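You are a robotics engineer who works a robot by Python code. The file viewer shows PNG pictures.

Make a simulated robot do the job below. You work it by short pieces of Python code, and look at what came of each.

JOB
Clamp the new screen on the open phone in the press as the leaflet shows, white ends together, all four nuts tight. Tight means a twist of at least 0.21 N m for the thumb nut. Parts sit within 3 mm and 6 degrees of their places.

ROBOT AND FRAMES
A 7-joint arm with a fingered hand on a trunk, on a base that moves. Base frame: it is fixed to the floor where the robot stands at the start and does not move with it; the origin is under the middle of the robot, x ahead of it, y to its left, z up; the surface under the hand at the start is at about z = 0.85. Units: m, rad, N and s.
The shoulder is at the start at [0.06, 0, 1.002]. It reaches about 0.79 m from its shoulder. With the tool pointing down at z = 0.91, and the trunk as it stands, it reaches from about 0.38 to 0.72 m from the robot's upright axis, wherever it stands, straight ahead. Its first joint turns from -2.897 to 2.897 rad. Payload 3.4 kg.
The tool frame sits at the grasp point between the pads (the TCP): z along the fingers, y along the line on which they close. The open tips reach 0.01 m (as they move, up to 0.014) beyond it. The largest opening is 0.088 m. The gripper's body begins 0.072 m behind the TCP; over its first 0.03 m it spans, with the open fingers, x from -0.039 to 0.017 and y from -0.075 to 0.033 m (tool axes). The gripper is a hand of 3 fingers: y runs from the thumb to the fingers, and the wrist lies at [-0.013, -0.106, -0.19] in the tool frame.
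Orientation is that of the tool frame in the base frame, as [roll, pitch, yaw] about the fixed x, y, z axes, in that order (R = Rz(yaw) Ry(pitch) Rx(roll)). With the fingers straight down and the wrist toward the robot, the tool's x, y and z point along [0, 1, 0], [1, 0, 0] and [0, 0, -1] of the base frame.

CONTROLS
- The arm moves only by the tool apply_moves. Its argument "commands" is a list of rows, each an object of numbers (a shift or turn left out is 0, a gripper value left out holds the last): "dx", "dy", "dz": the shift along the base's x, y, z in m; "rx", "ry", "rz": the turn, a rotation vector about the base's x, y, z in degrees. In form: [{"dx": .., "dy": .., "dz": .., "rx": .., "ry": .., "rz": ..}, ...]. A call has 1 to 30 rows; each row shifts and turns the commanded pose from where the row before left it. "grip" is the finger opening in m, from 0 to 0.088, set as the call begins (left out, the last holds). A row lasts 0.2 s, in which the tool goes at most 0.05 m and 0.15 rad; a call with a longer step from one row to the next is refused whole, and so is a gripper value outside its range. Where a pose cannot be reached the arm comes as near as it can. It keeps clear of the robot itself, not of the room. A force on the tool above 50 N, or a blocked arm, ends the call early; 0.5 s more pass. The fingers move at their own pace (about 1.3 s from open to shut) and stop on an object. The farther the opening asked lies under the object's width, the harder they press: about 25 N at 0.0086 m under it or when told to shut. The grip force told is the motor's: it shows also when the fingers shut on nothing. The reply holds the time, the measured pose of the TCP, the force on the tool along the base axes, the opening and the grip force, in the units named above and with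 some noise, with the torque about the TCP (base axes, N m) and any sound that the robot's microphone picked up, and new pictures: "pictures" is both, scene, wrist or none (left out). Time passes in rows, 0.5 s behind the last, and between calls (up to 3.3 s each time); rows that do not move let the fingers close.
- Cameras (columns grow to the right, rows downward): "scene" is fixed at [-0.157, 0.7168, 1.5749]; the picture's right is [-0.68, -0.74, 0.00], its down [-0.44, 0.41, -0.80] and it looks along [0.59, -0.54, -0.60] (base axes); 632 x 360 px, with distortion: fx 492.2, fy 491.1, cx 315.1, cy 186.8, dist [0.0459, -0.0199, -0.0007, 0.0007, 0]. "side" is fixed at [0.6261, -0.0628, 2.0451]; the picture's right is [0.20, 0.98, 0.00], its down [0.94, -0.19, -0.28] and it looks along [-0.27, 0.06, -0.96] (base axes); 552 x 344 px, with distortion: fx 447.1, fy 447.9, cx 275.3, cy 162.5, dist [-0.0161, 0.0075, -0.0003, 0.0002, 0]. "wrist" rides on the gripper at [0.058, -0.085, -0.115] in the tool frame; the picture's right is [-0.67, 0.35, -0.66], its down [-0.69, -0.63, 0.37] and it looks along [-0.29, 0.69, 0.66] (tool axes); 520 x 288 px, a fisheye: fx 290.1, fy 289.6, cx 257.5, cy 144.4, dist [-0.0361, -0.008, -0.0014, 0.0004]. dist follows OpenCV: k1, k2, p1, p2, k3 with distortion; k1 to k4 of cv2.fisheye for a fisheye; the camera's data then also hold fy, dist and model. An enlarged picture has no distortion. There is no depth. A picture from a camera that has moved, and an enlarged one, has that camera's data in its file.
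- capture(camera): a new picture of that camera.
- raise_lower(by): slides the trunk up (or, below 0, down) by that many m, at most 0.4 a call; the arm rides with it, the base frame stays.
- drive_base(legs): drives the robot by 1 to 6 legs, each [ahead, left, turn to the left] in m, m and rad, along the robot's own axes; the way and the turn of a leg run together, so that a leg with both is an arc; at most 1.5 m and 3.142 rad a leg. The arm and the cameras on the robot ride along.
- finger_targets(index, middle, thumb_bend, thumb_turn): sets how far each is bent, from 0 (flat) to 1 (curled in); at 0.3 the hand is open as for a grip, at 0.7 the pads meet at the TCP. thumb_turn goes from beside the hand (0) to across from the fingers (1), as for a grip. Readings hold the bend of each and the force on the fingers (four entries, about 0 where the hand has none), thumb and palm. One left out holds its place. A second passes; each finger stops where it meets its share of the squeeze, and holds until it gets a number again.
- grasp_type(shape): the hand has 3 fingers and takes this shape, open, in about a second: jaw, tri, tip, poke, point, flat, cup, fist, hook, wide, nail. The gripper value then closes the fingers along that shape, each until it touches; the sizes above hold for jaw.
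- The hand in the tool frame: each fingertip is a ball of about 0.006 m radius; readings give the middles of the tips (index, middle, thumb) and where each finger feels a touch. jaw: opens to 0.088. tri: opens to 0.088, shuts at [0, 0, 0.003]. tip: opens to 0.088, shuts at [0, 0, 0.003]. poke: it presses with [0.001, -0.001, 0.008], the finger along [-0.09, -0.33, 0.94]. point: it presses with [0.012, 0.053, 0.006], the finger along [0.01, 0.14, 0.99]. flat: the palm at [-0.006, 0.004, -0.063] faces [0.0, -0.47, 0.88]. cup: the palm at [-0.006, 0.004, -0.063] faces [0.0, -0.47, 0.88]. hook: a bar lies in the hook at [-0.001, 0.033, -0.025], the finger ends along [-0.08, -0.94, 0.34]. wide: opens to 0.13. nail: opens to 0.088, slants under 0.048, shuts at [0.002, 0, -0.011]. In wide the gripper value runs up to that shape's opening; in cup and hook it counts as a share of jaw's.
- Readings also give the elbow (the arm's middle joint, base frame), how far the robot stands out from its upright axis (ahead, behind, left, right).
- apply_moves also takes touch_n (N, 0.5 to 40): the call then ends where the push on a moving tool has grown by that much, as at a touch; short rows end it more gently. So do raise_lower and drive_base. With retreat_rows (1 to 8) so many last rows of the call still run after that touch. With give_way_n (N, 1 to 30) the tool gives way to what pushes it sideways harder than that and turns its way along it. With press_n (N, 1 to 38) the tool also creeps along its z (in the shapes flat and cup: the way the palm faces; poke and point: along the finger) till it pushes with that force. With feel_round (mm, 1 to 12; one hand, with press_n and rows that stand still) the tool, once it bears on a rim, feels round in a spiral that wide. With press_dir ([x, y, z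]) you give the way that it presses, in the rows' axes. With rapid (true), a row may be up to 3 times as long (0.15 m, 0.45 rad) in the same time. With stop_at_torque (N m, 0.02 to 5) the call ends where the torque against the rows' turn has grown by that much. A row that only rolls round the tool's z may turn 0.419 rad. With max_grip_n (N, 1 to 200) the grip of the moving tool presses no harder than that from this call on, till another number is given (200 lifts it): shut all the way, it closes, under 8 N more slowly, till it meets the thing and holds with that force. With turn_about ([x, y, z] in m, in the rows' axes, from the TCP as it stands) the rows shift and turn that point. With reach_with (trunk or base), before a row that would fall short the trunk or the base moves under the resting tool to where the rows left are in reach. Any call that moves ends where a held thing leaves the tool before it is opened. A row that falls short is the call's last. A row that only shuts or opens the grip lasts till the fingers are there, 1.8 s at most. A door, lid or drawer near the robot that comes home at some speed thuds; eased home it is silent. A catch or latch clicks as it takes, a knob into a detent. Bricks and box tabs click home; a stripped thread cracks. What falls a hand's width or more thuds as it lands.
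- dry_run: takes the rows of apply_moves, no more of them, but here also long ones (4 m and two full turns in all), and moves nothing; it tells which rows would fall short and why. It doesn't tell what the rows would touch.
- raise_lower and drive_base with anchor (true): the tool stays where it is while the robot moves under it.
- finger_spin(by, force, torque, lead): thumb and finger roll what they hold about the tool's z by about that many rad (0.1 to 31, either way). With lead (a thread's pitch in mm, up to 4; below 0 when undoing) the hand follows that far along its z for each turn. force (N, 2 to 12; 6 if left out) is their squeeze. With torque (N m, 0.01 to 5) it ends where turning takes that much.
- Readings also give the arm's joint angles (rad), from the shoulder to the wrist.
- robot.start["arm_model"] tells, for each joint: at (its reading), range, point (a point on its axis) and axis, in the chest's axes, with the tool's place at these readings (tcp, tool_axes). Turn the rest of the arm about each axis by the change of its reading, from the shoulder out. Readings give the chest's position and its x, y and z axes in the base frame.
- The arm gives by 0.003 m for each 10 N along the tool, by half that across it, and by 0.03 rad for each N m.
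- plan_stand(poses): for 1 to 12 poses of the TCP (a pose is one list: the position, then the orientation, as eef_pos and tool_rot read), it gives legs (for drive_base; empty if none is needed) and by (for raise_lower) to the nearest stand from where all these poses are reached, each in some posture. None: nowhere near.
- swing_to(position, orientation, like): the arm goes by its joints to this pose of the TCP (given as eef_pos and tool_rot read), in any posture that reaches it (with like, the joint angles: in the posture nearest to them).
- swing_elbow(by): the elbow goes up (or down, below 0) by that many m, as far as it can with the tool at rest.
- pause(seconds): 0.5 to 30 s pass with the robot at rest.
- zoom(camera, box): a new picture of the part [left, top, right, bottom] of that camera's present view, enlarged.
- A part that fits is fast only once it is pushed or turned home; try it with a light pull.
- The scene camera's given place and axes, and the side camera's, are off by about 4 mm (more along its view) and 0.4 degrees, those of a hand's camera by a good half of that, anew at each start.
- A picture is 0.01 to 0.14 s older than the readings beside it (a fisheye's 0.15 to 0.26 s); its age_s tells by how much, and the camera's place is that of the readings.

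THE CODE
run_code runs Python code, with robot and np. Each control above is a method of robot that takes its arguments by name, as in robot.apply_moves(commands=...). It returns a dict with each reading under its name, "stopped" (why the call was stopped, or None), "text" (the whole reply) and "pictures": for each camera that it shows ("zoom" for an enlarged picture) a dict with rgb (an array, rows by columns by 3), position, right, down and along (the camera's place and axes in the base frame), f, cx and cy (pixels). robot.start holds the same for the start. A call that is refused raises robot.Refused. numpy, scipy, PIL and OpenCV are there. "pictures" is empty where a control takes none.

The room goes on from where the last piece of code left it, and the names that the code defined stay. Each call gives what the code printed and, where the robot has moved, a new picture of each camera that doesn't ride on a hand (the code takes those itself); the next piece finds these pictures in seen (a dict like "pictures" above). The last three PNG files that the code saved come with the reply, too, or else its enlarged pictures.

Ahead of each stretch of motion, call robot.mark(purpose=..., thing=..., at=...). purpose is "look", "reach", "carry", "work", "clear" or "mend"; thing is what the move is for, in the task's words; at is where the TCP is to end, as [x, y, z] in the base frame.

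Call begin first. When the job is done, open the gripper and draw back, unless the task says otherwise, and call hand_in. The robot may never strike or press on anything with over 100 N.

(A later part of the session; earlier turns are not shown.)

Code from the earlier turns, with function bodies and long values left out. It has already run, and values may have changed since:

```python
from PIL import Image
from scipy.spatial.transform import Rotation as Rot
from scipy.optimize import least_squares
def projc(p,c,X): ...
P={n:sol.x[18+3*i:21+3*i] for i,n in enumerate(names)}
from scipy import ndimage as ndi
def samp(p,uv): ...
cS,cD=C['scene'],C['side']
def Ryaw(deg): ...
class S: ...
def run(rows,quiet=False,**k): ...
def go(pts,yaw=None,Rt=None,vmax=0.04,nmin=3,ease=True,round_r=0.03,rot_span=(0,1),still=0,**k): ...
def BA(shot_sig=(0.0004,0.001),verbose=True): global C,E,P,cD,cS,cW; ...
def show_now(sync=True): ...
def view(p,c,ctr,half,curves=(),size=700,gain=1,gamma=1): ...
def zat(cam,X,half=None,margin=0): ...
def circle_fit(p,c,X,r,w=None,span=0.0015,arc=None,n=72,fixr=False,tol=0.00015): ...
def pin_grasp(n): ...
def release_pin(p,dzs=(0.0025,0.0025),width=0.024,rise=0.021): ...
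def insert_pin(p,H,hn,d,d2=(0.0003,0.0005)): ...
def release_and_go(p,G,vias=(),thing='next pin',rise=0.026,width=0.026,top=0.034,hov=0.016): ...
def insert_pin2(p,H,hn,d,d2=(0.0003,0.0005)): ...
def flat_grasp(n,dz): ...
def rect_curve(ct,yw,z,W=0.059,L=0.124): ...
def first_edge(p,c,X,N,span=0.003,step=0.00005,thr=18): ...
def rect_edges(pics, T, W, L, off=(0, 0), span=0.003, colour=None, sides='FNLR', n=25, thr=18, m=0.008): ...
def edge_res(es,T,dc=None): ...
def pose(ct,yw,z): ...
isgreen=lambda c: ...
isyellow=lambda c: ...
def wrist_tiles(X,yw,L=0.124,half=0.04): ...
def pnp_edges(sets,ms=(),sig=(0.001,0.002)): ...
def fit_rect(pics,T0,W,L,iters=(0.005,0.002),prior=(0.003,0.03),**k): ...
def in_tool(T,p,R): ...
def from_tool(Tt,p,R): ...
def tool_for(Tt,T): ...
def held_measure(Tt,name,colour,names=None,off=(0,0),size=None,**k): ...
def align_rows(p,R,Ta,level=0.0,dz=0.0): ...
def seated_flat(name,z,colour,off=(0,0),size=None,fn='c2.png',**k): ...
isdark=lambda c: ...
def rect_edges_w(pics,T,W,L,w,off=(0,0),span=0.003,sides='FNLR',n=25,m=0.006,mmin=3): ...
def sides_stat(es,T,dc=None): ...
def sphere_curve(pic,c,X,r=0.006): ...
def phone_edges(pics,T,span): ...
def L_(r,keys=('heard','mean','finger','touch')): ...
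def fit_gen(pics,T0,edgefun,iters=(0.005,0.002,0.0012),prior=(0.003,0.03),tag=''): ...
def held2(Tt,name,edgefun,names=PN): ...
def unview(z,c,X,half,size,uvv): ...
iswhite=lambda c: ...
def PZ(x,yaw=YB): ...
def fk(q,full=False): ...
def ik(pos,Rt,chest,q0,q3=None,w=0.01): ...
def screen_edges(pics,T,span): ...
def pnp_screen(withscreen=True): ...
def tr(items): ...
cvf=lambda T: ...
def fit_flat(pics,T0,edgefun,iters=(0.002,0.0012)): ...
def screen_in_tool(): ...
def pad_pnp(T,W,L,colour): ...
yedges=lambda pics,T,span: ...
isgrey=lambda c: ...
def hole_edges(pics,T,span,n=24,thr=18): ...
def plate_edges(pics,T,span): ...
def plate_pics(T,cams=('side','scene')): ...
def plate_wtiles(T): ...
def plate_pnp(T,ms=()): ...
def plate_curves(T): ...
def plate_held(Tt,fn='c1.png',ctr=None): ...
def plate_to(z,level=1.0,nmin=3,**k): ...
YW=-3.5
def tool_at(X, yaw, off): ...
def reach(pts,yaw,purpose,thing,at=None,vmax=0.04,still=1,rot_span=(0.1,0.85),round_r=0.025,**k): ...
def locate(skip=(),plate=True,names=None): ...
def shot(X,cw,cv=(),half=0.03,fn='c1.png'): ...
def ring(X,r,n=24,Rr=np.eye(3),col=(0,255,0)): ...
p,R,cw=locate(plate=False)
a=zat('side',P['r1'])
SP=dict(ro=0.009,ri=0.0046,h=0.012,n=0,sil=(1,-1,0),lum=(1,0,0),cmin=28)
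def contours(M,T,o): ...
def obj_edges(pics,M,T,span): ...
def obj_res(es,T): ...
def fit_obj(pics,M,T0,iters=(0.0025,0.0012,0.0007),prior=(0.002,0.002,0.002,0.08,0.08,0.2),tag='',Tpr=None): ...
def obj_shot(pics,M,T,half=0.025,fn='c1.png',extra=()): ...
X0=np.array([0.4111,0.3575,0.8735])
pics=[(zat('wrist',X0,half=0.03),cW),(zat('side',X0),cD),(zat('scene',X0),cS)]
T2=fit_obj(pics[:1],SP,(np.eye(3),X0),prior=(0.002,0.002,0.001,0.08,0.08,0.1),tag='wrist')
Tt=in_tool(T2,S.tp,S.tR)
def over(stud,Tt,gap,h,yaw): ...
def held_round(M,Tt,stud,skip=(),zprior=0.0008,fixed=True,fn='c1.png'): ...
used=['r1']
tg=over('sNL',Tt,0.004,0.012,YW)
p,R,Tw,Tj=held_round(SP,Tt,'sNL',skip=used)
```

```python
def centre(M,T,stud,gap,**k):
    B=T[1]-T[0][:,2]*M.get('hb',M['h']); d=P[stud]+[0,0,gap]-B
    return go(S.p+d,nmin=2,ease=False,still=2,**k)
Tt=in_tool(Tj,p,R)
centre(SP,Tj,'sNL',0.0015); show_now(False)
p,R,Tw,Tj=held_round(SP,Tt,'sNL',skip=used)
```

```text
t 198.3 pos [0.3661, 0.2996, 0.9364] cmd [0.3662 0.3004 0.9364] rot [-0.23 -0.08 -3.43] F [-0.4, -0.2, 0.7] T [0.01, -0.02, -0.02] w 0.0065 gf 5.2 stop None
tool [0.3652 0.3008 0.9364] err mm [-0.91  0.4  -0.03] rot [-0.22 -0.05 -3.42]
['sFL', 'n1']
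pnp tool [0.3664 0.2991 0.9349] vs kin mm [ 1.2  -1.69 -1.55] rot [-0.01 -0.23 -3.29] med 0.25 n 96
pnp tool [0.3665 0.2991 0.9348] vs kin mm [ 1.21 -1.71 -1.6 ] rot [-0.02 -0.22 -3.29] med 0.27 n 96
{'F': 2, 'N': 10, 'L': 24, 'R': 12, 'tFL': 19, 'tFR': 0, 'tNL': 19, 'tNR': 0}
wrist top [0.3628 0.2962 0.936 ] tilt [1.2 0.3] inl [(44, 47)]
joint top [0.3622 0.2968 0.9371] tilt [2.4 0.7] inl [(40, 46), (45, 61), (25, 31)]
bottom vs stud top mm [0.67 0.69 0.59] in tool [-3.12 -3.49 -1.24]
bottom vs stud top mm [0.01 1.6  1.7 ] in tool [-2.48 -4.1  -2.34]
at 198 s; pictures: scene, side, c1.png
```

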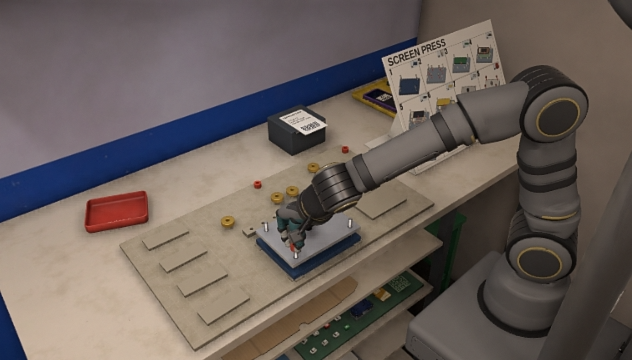

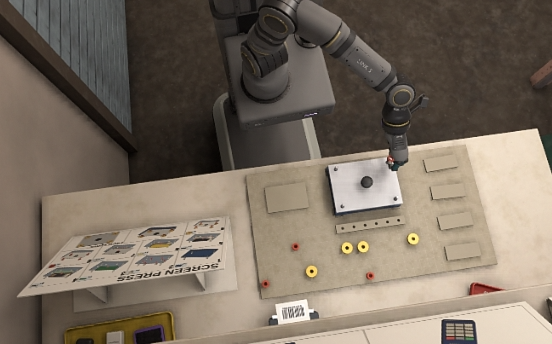

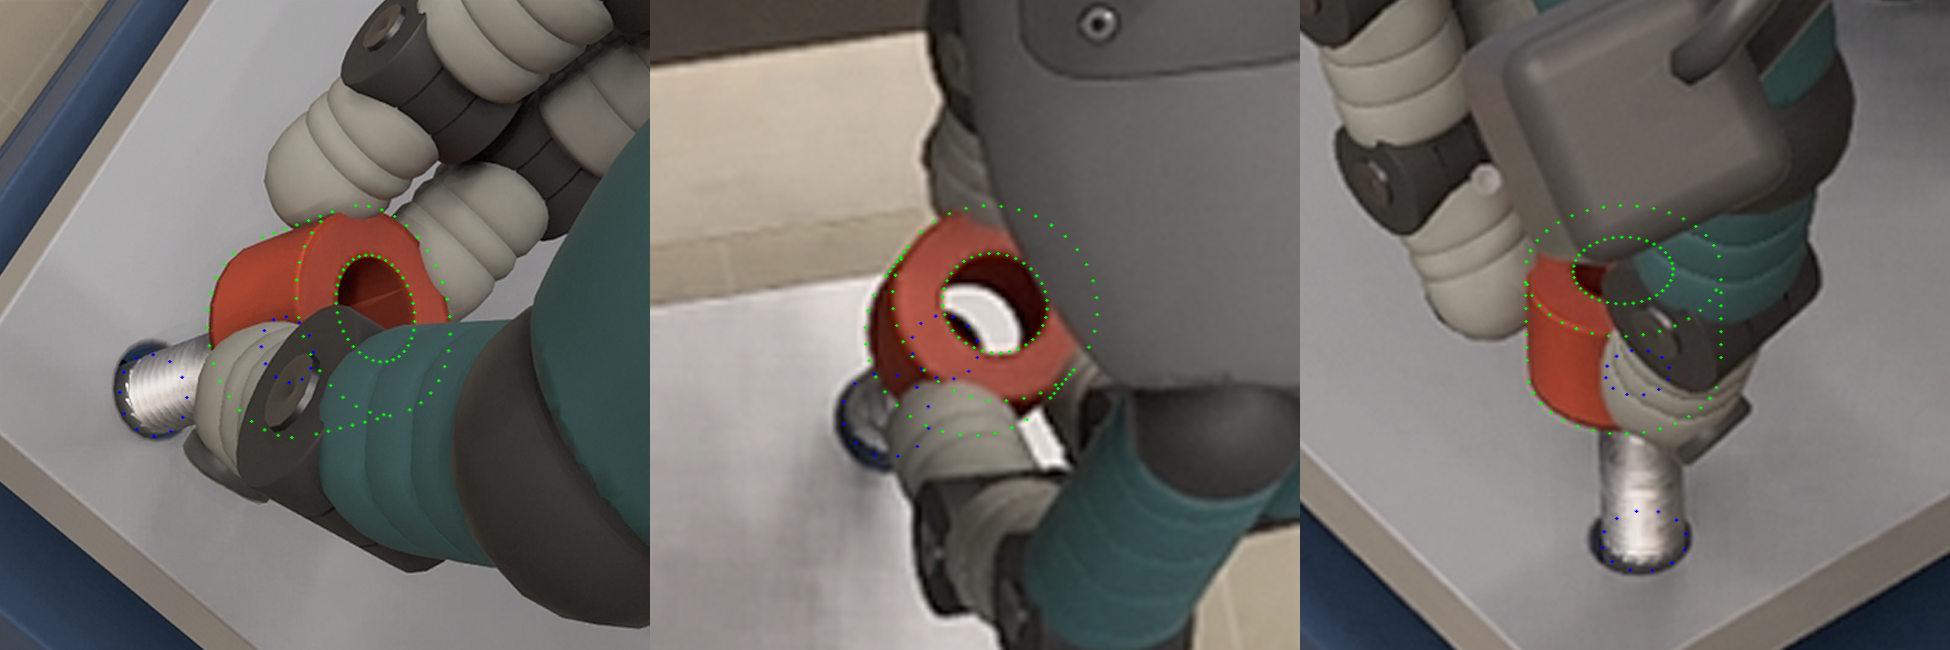

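```python
run([dict(dy=-0.0008,dz=-0.0007),dict(dx=0),dict(dx=0)]); show_now(False)
p,R,Tw,Tj=held_round(SP,Tt,'sNL',skip=used)
```

```text
t 199.0 pos [0.3669, 0.2989, 0.9371] cmd [0.3662 0.2996 0.9357] rot [-0.35 -0.08 -3.43] F [0.2, -1.0, -0.2] T [0.0, 0.0, 0.02] w 0.0065 gf 5.3 stop None
tool [0.3659 0.2987 0.9353] err mm [-0.29 -0.91 -0.46] rot [-0.17 -0.14 -3.56]
['sFL', 'n1']
pnp tool [0.3666 0.298  0.9351] vs kin mm [ 0.72 -0.64 -0.17] rot [ 0.11 -0.07 -3.37] med 0.3 n 118
pnp tool [0.3667 0.298  0.9348] vs kin mm [ 0.79 -0.73 -0.45] rot [ 0.05 -0.14 -3.32] med 0.24 n 112
{'F': 3, 'N': 10, 'L': 24, 'R': 27, 'tFL': 19, 'tFR': 0, 'tNL': 19, 'tNR': 0}
wrist top [0.3631 0.295  0.936 ] tilt [1.4 0.5] inl [(44, 47)]
joint top [0.3626 0.2955 0.9368] tilt [2.  0.3] inl [(38, 46), (48, 60), (26, 30)]
bottom vs stud top mm [ 0.91 -0.4   0.51] in tool [-3.11 -3.41 -1.14]
bottom vs stud top mm [0.47 0.16 1.31] in tool [-2.7  -3.91 -1.94]
at 199 s; pictures: scene, side, c1.png
```

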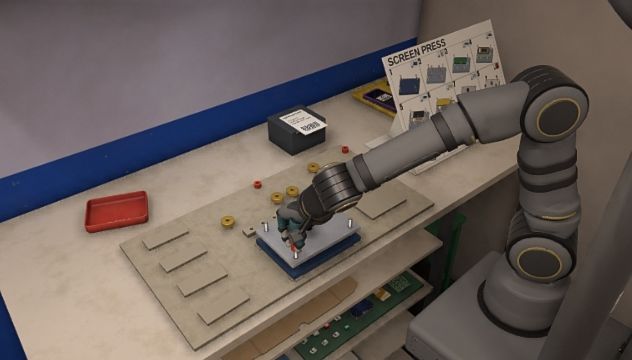

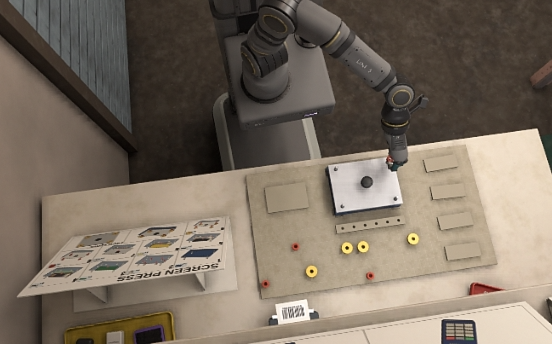

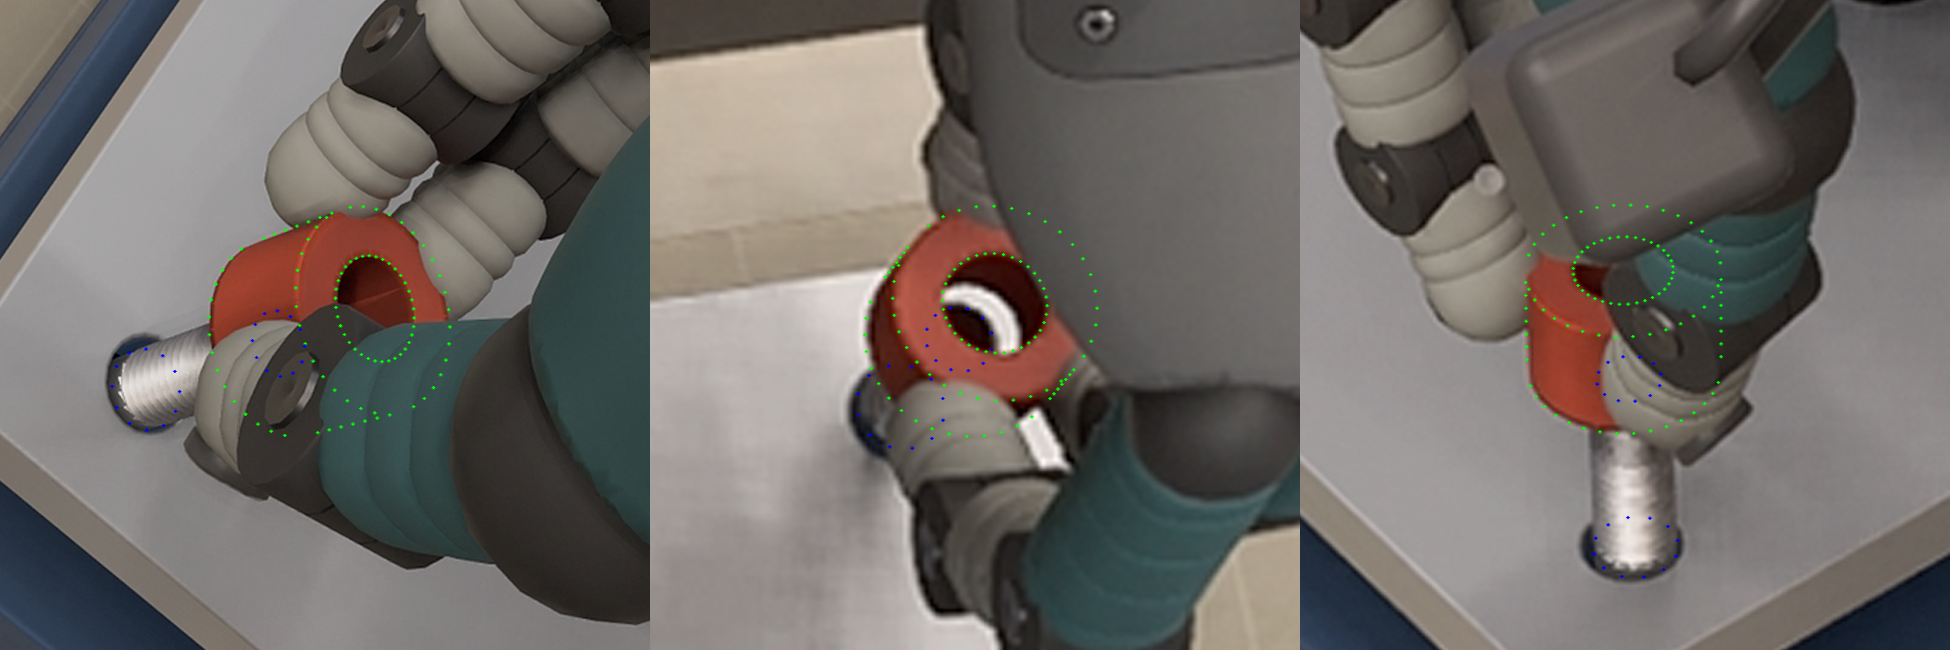

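```python
Tt=in_tool(Tj,p,R)
run([dict(dx=-0.0002,dz=-0.002),dict(dz=-0.003)]+[dict(dz=-0.0045)]*3+[dict(dz=-0.0025),dict(dz=-0.001),dict(dx=0)],touch_n=3); L_(S.last); show_now(S.last['stopped'] is not None)
p,R,Tw,Tj=held_round(SP,Tt,'sNL',skip=used)
```

```text
t 200.8 pos [0.3664, 0.2994, 0.9134] cmd [0.366  0.2996 0.9137] rot [-0.34 -0.02 -3.25] F [-0.6, -0.8, 0.7] T [0.0, 0.03, 0.03] w 0.0065 gf 4.5 stop None
['finger forces: [2.4, 3.6, 0.1, 0.0, 5.4, 0.0]', 'fingertips: [[0.0056, 0.0079, 0.003], [-0.0086, 0.0091, 0.0042], [0.0005, -0.0143, 0.0028]]', 'touch: [[0.0031, 0.0036, 0.0032], [-0.0077, 0.0051, 0.0037], [-0.0014, -0.0103, 0.0028]]']
tool [0.3641 0.2985 0.9148] err mm [-1.83 -1.12  1.09] rot [-0.19 -0.02 -3.48]
['sFL', 'sNL', 'n1']
pnp tool [0.3655 0.2985 0.9136] vs kin mm [ 1.36  0.02 -1.2 ] rot [-0.22 -0.01 -3.4 ] med 0.31 n 81
pnp tool [0.3659 0.2981 0.9128] vs kin mm [ 1.79 -0.32 -1.99] rot [-0.13 -0.16 -3.32] med 0.21 n 77
{'F': 3, 'N': 10, 'L': 25, 'R': 2, 'tFL': 19, 'tFR': 5, 'tNL': 1, 'tNR': 0}
wrist top [0.362  0.2956 0.9142] tilt [ 0.1 -0.6] inl [(34, 36)]
joint top [0.3619 0.296  0.9144] tilt [-0.9 -1.9] inl [(32, 35), (36, 49), (19, 21)]
bottom vs stud top mm [  0.07  -0.11 -21.29] in tool [-2.76 -3.75 -1.31]
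bottom vs stud top mm [  0.21   0.09 -21.02] in tool [-2.38 -3.9  -1.58]
at 201 s; pictures: scene, side, c1.png
```

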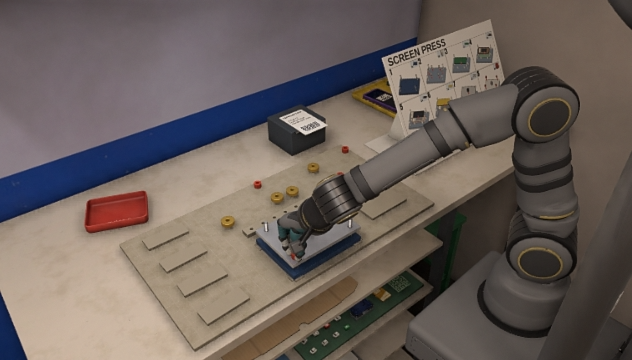

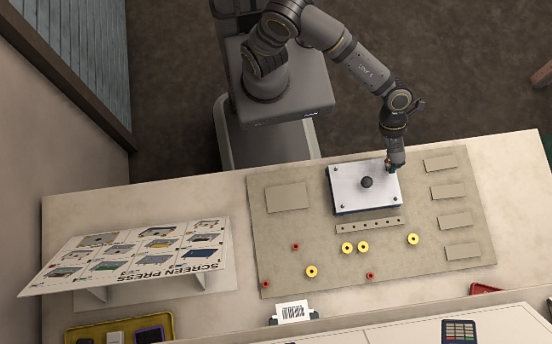

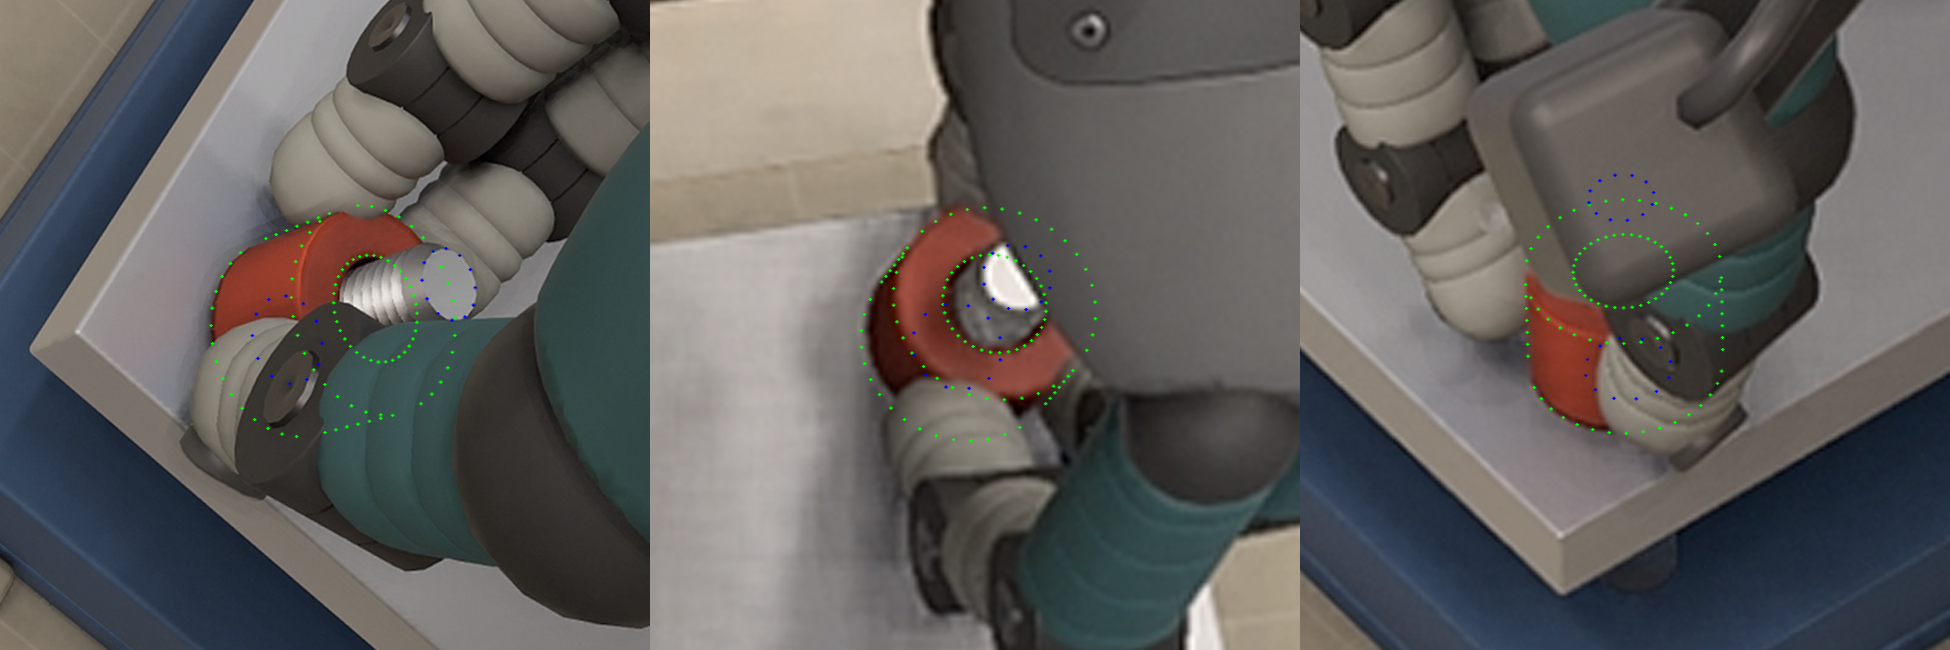

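```python
robot.mark(purpose='clear',thing='red spacer',at=[0.366,0.2996,0.955])
run([dict(dx=0)]*2,grip=0.034); show_now()
p,R,cw=locate(skip=used)
z=zat('wrist',P['sNL']-[0,0,0.005]); v=(z['position']-P['sNL'])*[1,1,0]; v/=np.linalg.norm(v)
zs=np.arange(0.9135,0.9235,0.00005); X=np.c_[np.tile(P['sNL'][:2]+0.004*v[:2],(len(zs),1)),zs]
lum=samp(z,projc(z,cw,X)).mean(1); from scipy.signal import find_peaks
pk=find_peaks(-ndi.gaussian_filter1d(lum,1.5),prominence=4)[0]; print(zs[pk],np.diff(zs[pk])*1000)
pics=[(z,cw),(zat('side',P['sNL']),cD),(zat('scene',P['sNL']),cS)]
Ts1=fit_obj(pics,SP,(np.eye(3),P['sNL']-[0,0,0.01]),prior=(0.002,0.002,0.002,0.03,0.03,0.1))
Image.fromarray(view(z,cw,P['sNL']-[0,0,0.008],0.018,[],size=800)).save('c2.png')
OS=np.array([-0.0027,-0.003,-0.0015])
def to_spacer(n,yaw,via=None,zt=0.955):
    tg=tool_at(P[n],yaw,OS+[0,0,0.0025])
    d=(tg-S.p)*[1,1,0]; d/=np.linalg.norm(d)
    pts=[[S.p[0],S.p[1],zt]]+(via or [])+[[tg[0],tg[1],0.925] if via else [tg[0],tg[1],zt],tg]
    reach(pts,yaw,'reach','red spacer')
    p,R,cw=locate(skip=used,plate=False)
    print('spacer in tool',(R.T@(P[n]-p)*1000).round(2))
    shot(P[n],cw,[ring(P[n],0.009),ring(P[n],0.0046),ring(P[n]-[0,0,0.012],0.009)])
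    return p,R,cw
p,R,cw=to_spacer('r2',YW,via=[[0.52,0.232,0.955]])
```

```text
t 202.6 pos [0.3665, 0.2994, 0.9132] cmd [0.366  0.2996 0.9137] rot [-0.34 -0.02 -3.25] F [0.5, 0.5, -0.3] T [0.0, 0.01, 0.0] w 0.0317 gf 0.0 stop None
tool [0.3642 0.2985 0.9147] err mm [-1.75 -1.09  0.97] rot [-0.18 -0.01 -3.48]
['sNL', 'n1']
pnp tool [0.3653 0.2989 0.9136] vs kin mm [ 1.1   0.4  -1.11] rot [-0.26  0.06 -3.41] med 0.24 n 61
pnp tool [0.3656 0.2987 0.913 ] vs kin mm [ 1.44  0.17 -1.67] rot [-0.14 -0.01 -3.39] med 0.2 n 62
{'F': 2, 'N': 8, 'L': 25, 'R': 3, 'tFL': 11, 'tFR': 0, 'tNL': 3, 'tNR': 0}
[0.9145 0.9157 0.917  0.9183 0.9195 0.9208] [1.2  1.3  1.25 1.25 1.25]
 top [0.3618 0.2961 0.9133] tilt [-2.4 -2.7] inl [(67, 75), (40, 56), (35, 38)]
t 206.0 pos [0.6427, 0.1851, 0.8733] cmd [0.6405 0.1846 0.8745] rot [-0.   -0.09 -3.31] F [0.2, 0.2, 0.1] T [-0.01, -0.01, 0.0] w 0.0317 gf 0.0 stop None
tool [0.6429 0.1843 0.8726] err mm [ 2.37 -0.33 -1.89] rot [ 0.11 -0.   -3.42]
['r2']
pnp n 1 tool [0.6437 0.1835 0.8736] vs kin mm [ 0.81 -0.78  1.02] rot [ 0.09 -0.02 -3.42] rms 0.44
spacer in tool [-1.77 -6.25  0.12]
at 206 s; pictures: scene, side, c2.png, c1.png
```

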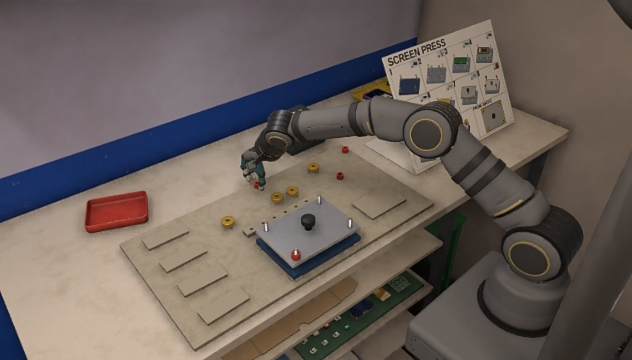

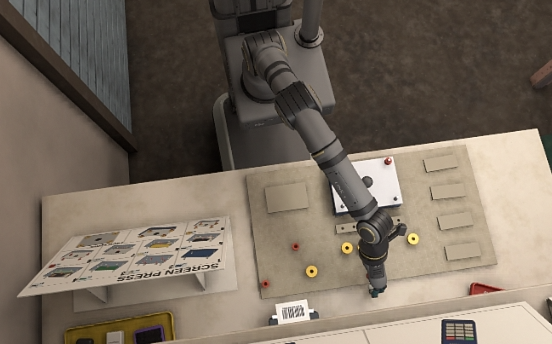

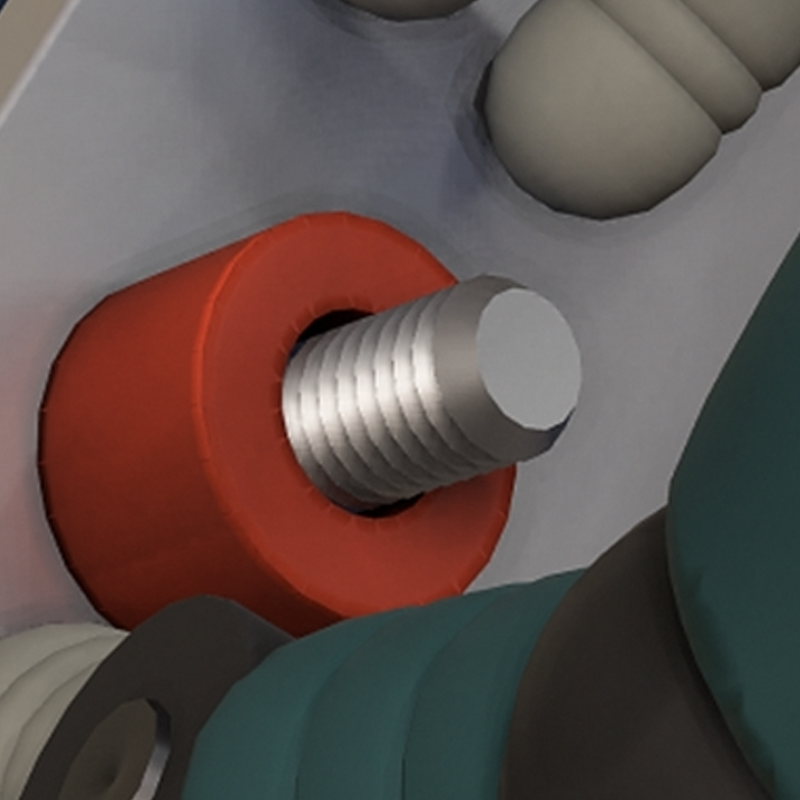

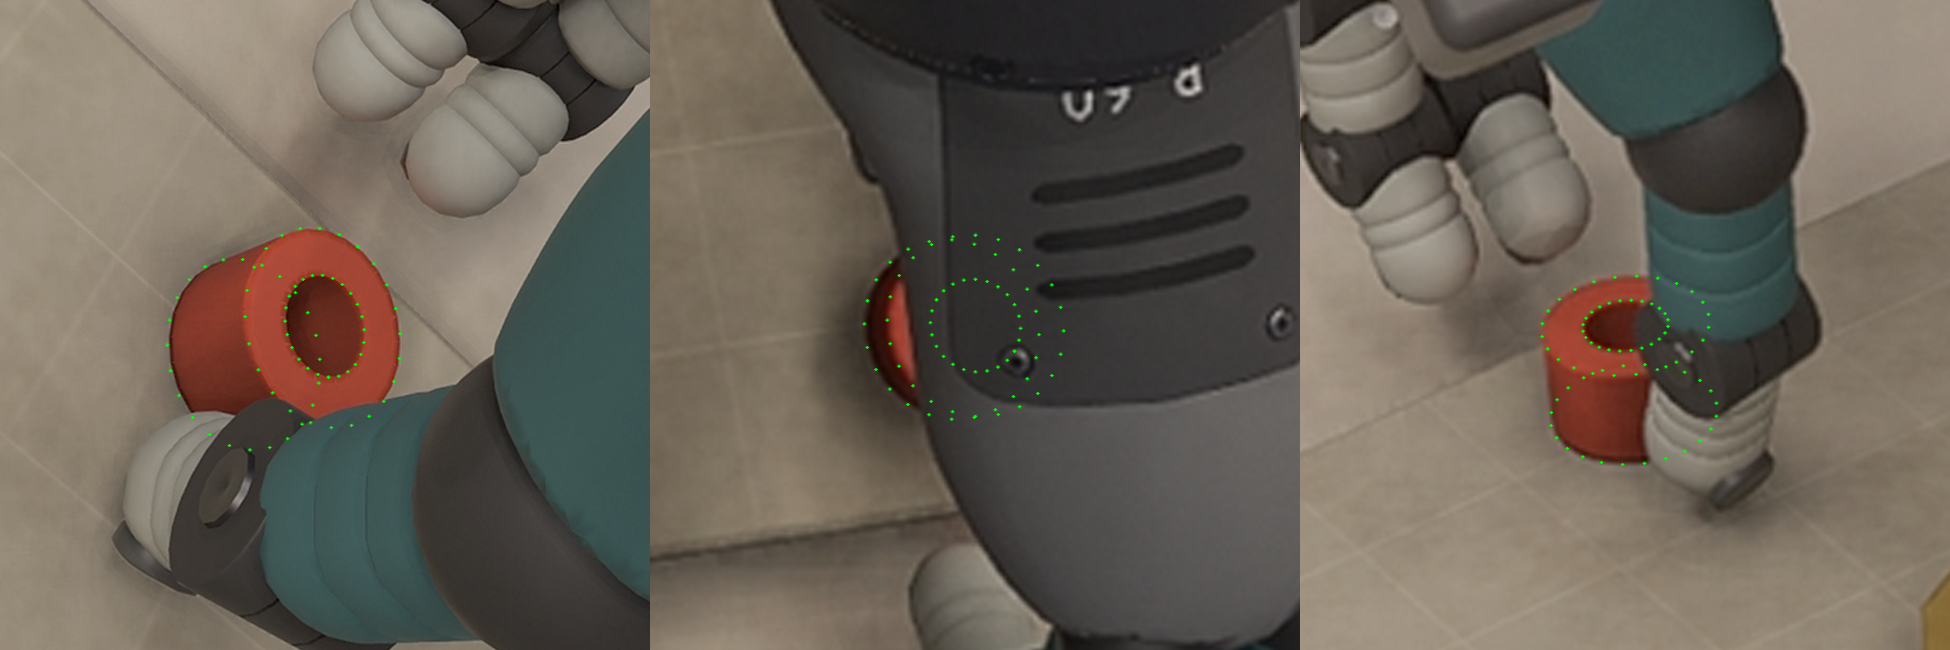

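```python
def grab_spacer(n,p,R,k=0.8):
    d=(P[n]-R@OS-p)*[k,k,1]
    go(S.p+d,nmin=2,ease=False,still=3,grip=0.0,max_grip_n=5); L_(S.last); show_now(False)
    X0=S.tp+S.tR@OS; X0[2]=0.8735
    pics=[(zat('wrist',X0,half=0.03),cW),(zat('side',X0),cD),(zat('scene',X0),cS)]
    T2=fit_obj(pics[:1],SP,(np.eye(3),S.tp+S.tR@OS),prior=(0.001,0.001,0.001,0.08,0.08,0.1),tag='wrist')
    Tt=in_tool(T2,S.tp,S.tR); print('in tool',Tt[1]*1000)
    obj_shot(pics,SP,T2)
    return Tt
Tt=grab_spacer('r2',p,R); used.append('r2')
```

```text
t 207.6 pos [0.6396, 0.1852, 0.871] cmd [0.638  0.1855 0.8729] rot [-0.   -0.15 -3.48] F [0.2, 0.1, 0.2] T [-0.01, -0.01, 0.01] w 0.0085 gf 3.8 stop None
['mean force: [0.07, 0.16, -0.18]', 'finger forces: [1.1, 3.2, 0.0, 0.0, 3.9, 0.0]', 'fingertips: [[0.005, 0.0087, 0.003], [-0.0101, 0.0117, 0.0042], [0.0008, -0.0124, 0.0032]]', 'touch: [[0.0017, 0.0058, 0.0028], [-0.0078, 0.0097, 0.0045], [-0.0016, -0.0079, 0.0037]]']
tool [0.6395 0.1848 0.8727] err mm [ 1.5  -0.69 -0.21] rot [ 0.04 -0.07 -3.36]
wrist top [0.6388 0.1807 0.8746] tilt [-0.2  1.1] inl [(47, 48)]
in tool [-4.0845 -0.4395 -1.9092]
at 208 s; pictures: scene, side, c1.png
```

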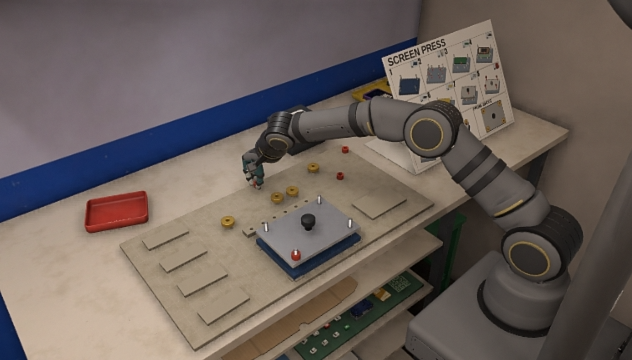

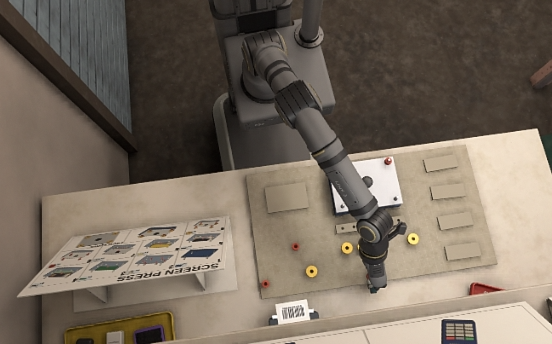

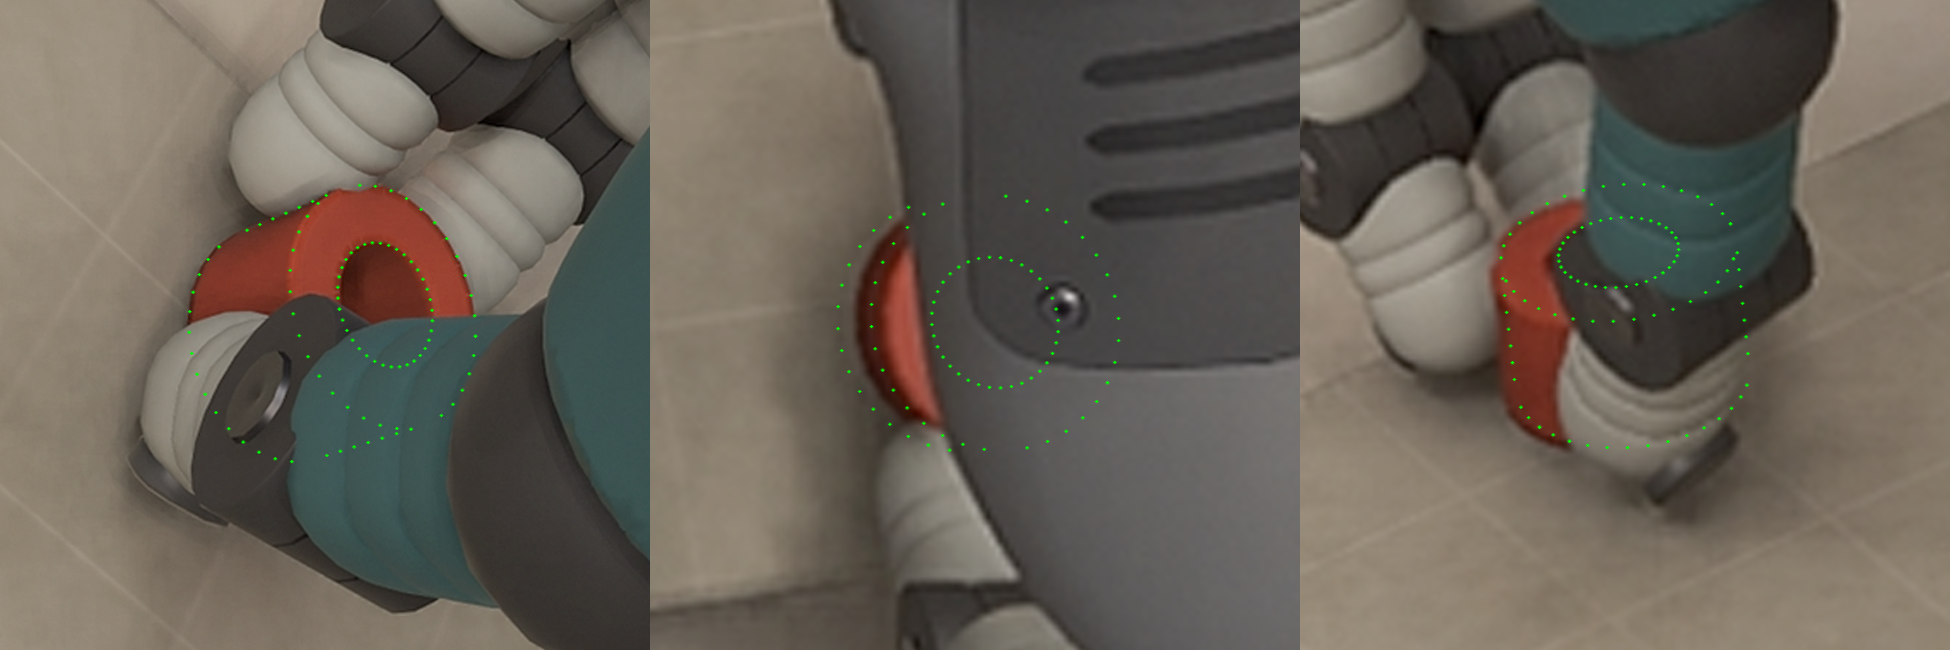

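```python
def carry_round(M,Tt,stud,yaw,thing,via,gap=0.0045,zt=0.956,end=0.026):
    tg=over(stud,Tt,gap,M.get('hb',M['h']),yaw)
    d=(tg-S.p)*[1,1,0]; d/=np.linalg.norm(d)
    reach([[S.p[0],S.p[1],0.905]]+via+[[tg[0]-0.003*d[0],tg[1]-0.003*d[1],zt],tg],yaw,'carry',thing,at=tg-[0,0,end],vmax=0.04,round_r=0.02,still=2); L_(S.last)
    return held_round(M,Tt,stud,skip=used)
p,R,Tw,Tj=carry_round(SP,Tt,'sFL',YW,'red spacer',[[0.55,0.237,0.956]])
```

```text
t 210.2 pos [0.4648, 0.295, 0.9372] cmd [0.4627 0.2937 0.938 ] rot [ 0.11 -0.04 -3.31] F [0.1, 0.5, -0.9] T [-0.02, -0.04, 0.01] w 0.0085 gf 3.2 stop None
tool [0.4638 0.295  0.9375] err mm [ 1.13  1.32 -0.5 ] rot [ 0.28 -0.03 -3.44]
['mean force: [-0.37, -0.18, 0.01]', 'finger forces: [0.8, 2.6, 0.0, 0.0, 2.5, 0.0]', 'fingertips: [[0.0039, 0.0074, 0.0022], [-0.0098, 0.0103, 0.0039], [-0.0005, -0.0097, 0.0022]]', 'touch: [[0.0002, 0.0052, 0.003], [-0.0079, 0.0075, 0.0026], [-0.0008, -0.0076, 0.0032]]']
['r3', 'k1', 'k5', 'k6', 'n1', 'n4']
pnp tool [0.4654 0.2943 0.9364] vs kin mm [ 1.55 -0.66 -1.19] rot [ 0.41 -0.1  -3.34] med 0.25 n 65
pnp tool [0.4654 0.2943 0.9363] vs kin mm [ 1.56 -0.65 -1.22] rot [ 0.41 -0.11 -3.35] med 0.26 n 63
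{'F': 14, 'N': 0, 'L': 12, 'R': 0, 'tFL': 19, 'tFR': 0, 'tNL': 0, 'tNR': 0}
wrist top [0.463  0.289  0.9386] tilt [ 1.5 -0.4] inl [(29, 33)]
joint top [0.4621 0.2897 0.94  ] tilt [2.7 0.6] inl [(32, 37), (52, 65), (19, 26)]
bottom vs stud top mm [ 1.11 -0.3   3.17] in tool [-5.43 -2.02 -2.34]
bottom vs stud top mm [-0.04  0.7   4.61] in tool [-4.75 -3.01 -3.76]
at 210 s; pictures: scene, side, c1.png
```

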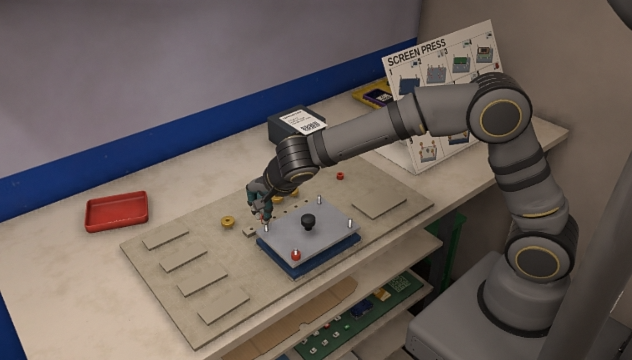

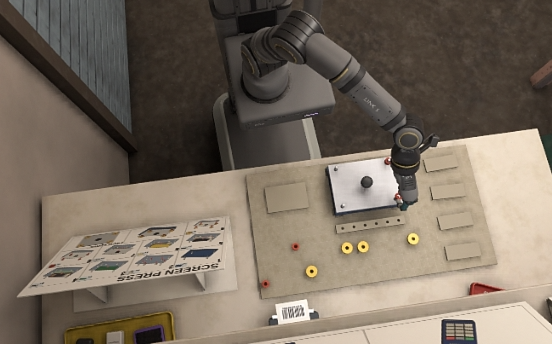

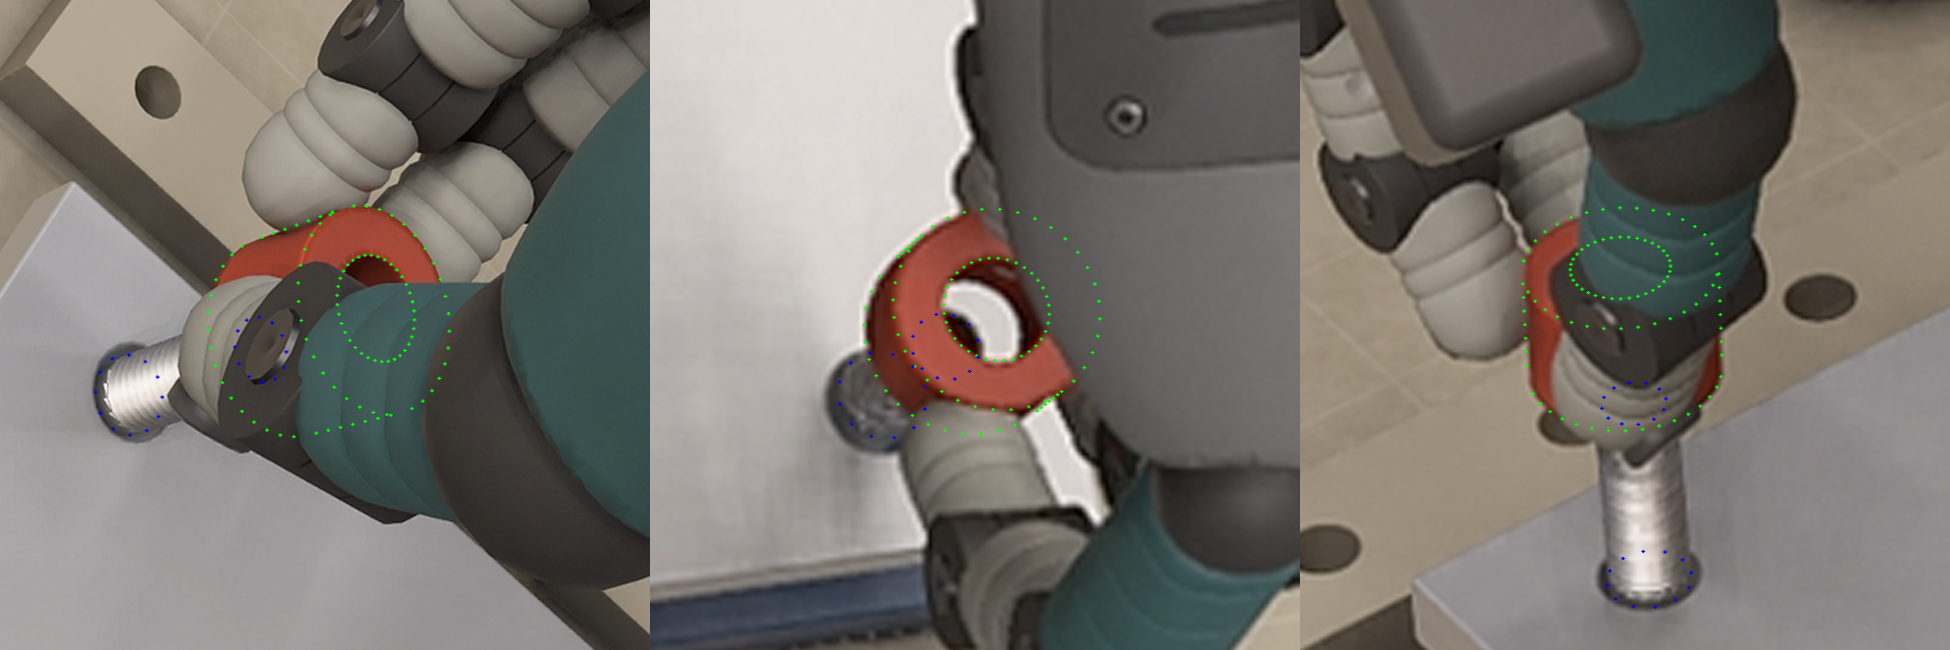

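```python
Tt=in_tool(Tj,p,R)
run([dict(dy=-0.0003,dz=-0.003),dict(dz=-0.003),dict(dz=-0.003),dict(dx=0)],touch_n=3); L_(S.last); show_now(S.last['stopped'] is not None)
p,R,Tw,Tj=held_round(SP,Tt,'sFL',skip=used)
```

```text
t 211.3 pos [0.4659, 0.2942, 0.9275] cmd [0.4627 0.2934 0.929 ] rot [ 0.12  0.09 -3.31] F [-0.8, 0.3, -0.5] T [-0.02, -0.02, -0.01] w 0.0085 gf 3.3 stop None
['finger forces: [0.8, 2.5, 0.0, 0.1, 2.5, 0.0]', 'fingertips: [[0.0039, 0.0074, 0.0022], [-0.0098, 0.0103, 0.0039], [-0.0005, -0.0097, 0.0022]]', 'touch: [[0.0, 0.005, 0.0017], [-0.0085, 0.0066, 0.0027], [-0.0012, -0.0087, 0.0024]]']
tool [0.4648 0.2939 0.9277] err mm [ 2.11  0.51 -1.31] rot [ 0.26  0.06 -3.55]
['r3', 'k1', 'k5', 'k6', 'n1', 'n4']
pnp tool [0.4651 0.2929 0.9279] vs kin mm [ 0.32 -0.95  0.16] rot [ 0.37 -0.08 -3.38] med 0.29 n 61
pnp tool [0.4651 0.2929 0.9279] vs kin mm [ 0.31 -0.97  0.15] rot [ 0.37 -0.08 -3.38] med 0.27 n 60
{'F': 12, 'N': 0, 'L': 12, 'R': 0, 'tFL': 18, 'tFR': 0, 'tNL': 0, 'tNR': 0}
wrist top [0.4618 0.2883 0.9315] tilt [1.5 0.4] inl [(32, 37)]
joint top [0.4619 0.2885 0.9316] tilt [3.1 0.6] inl [(31, 36), (48, 62), (14, 25)]
bottom vs stud top mm [-0.27 -0.96 -3.92] in tool [-4.74 -3.01 -3.67]
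bottom vs stud top mm [-0.19 -0.49 -3.81] in tool [-4.58 -2.91 -3.77]
at 211 s; pictures: scene, side, c1.png
```

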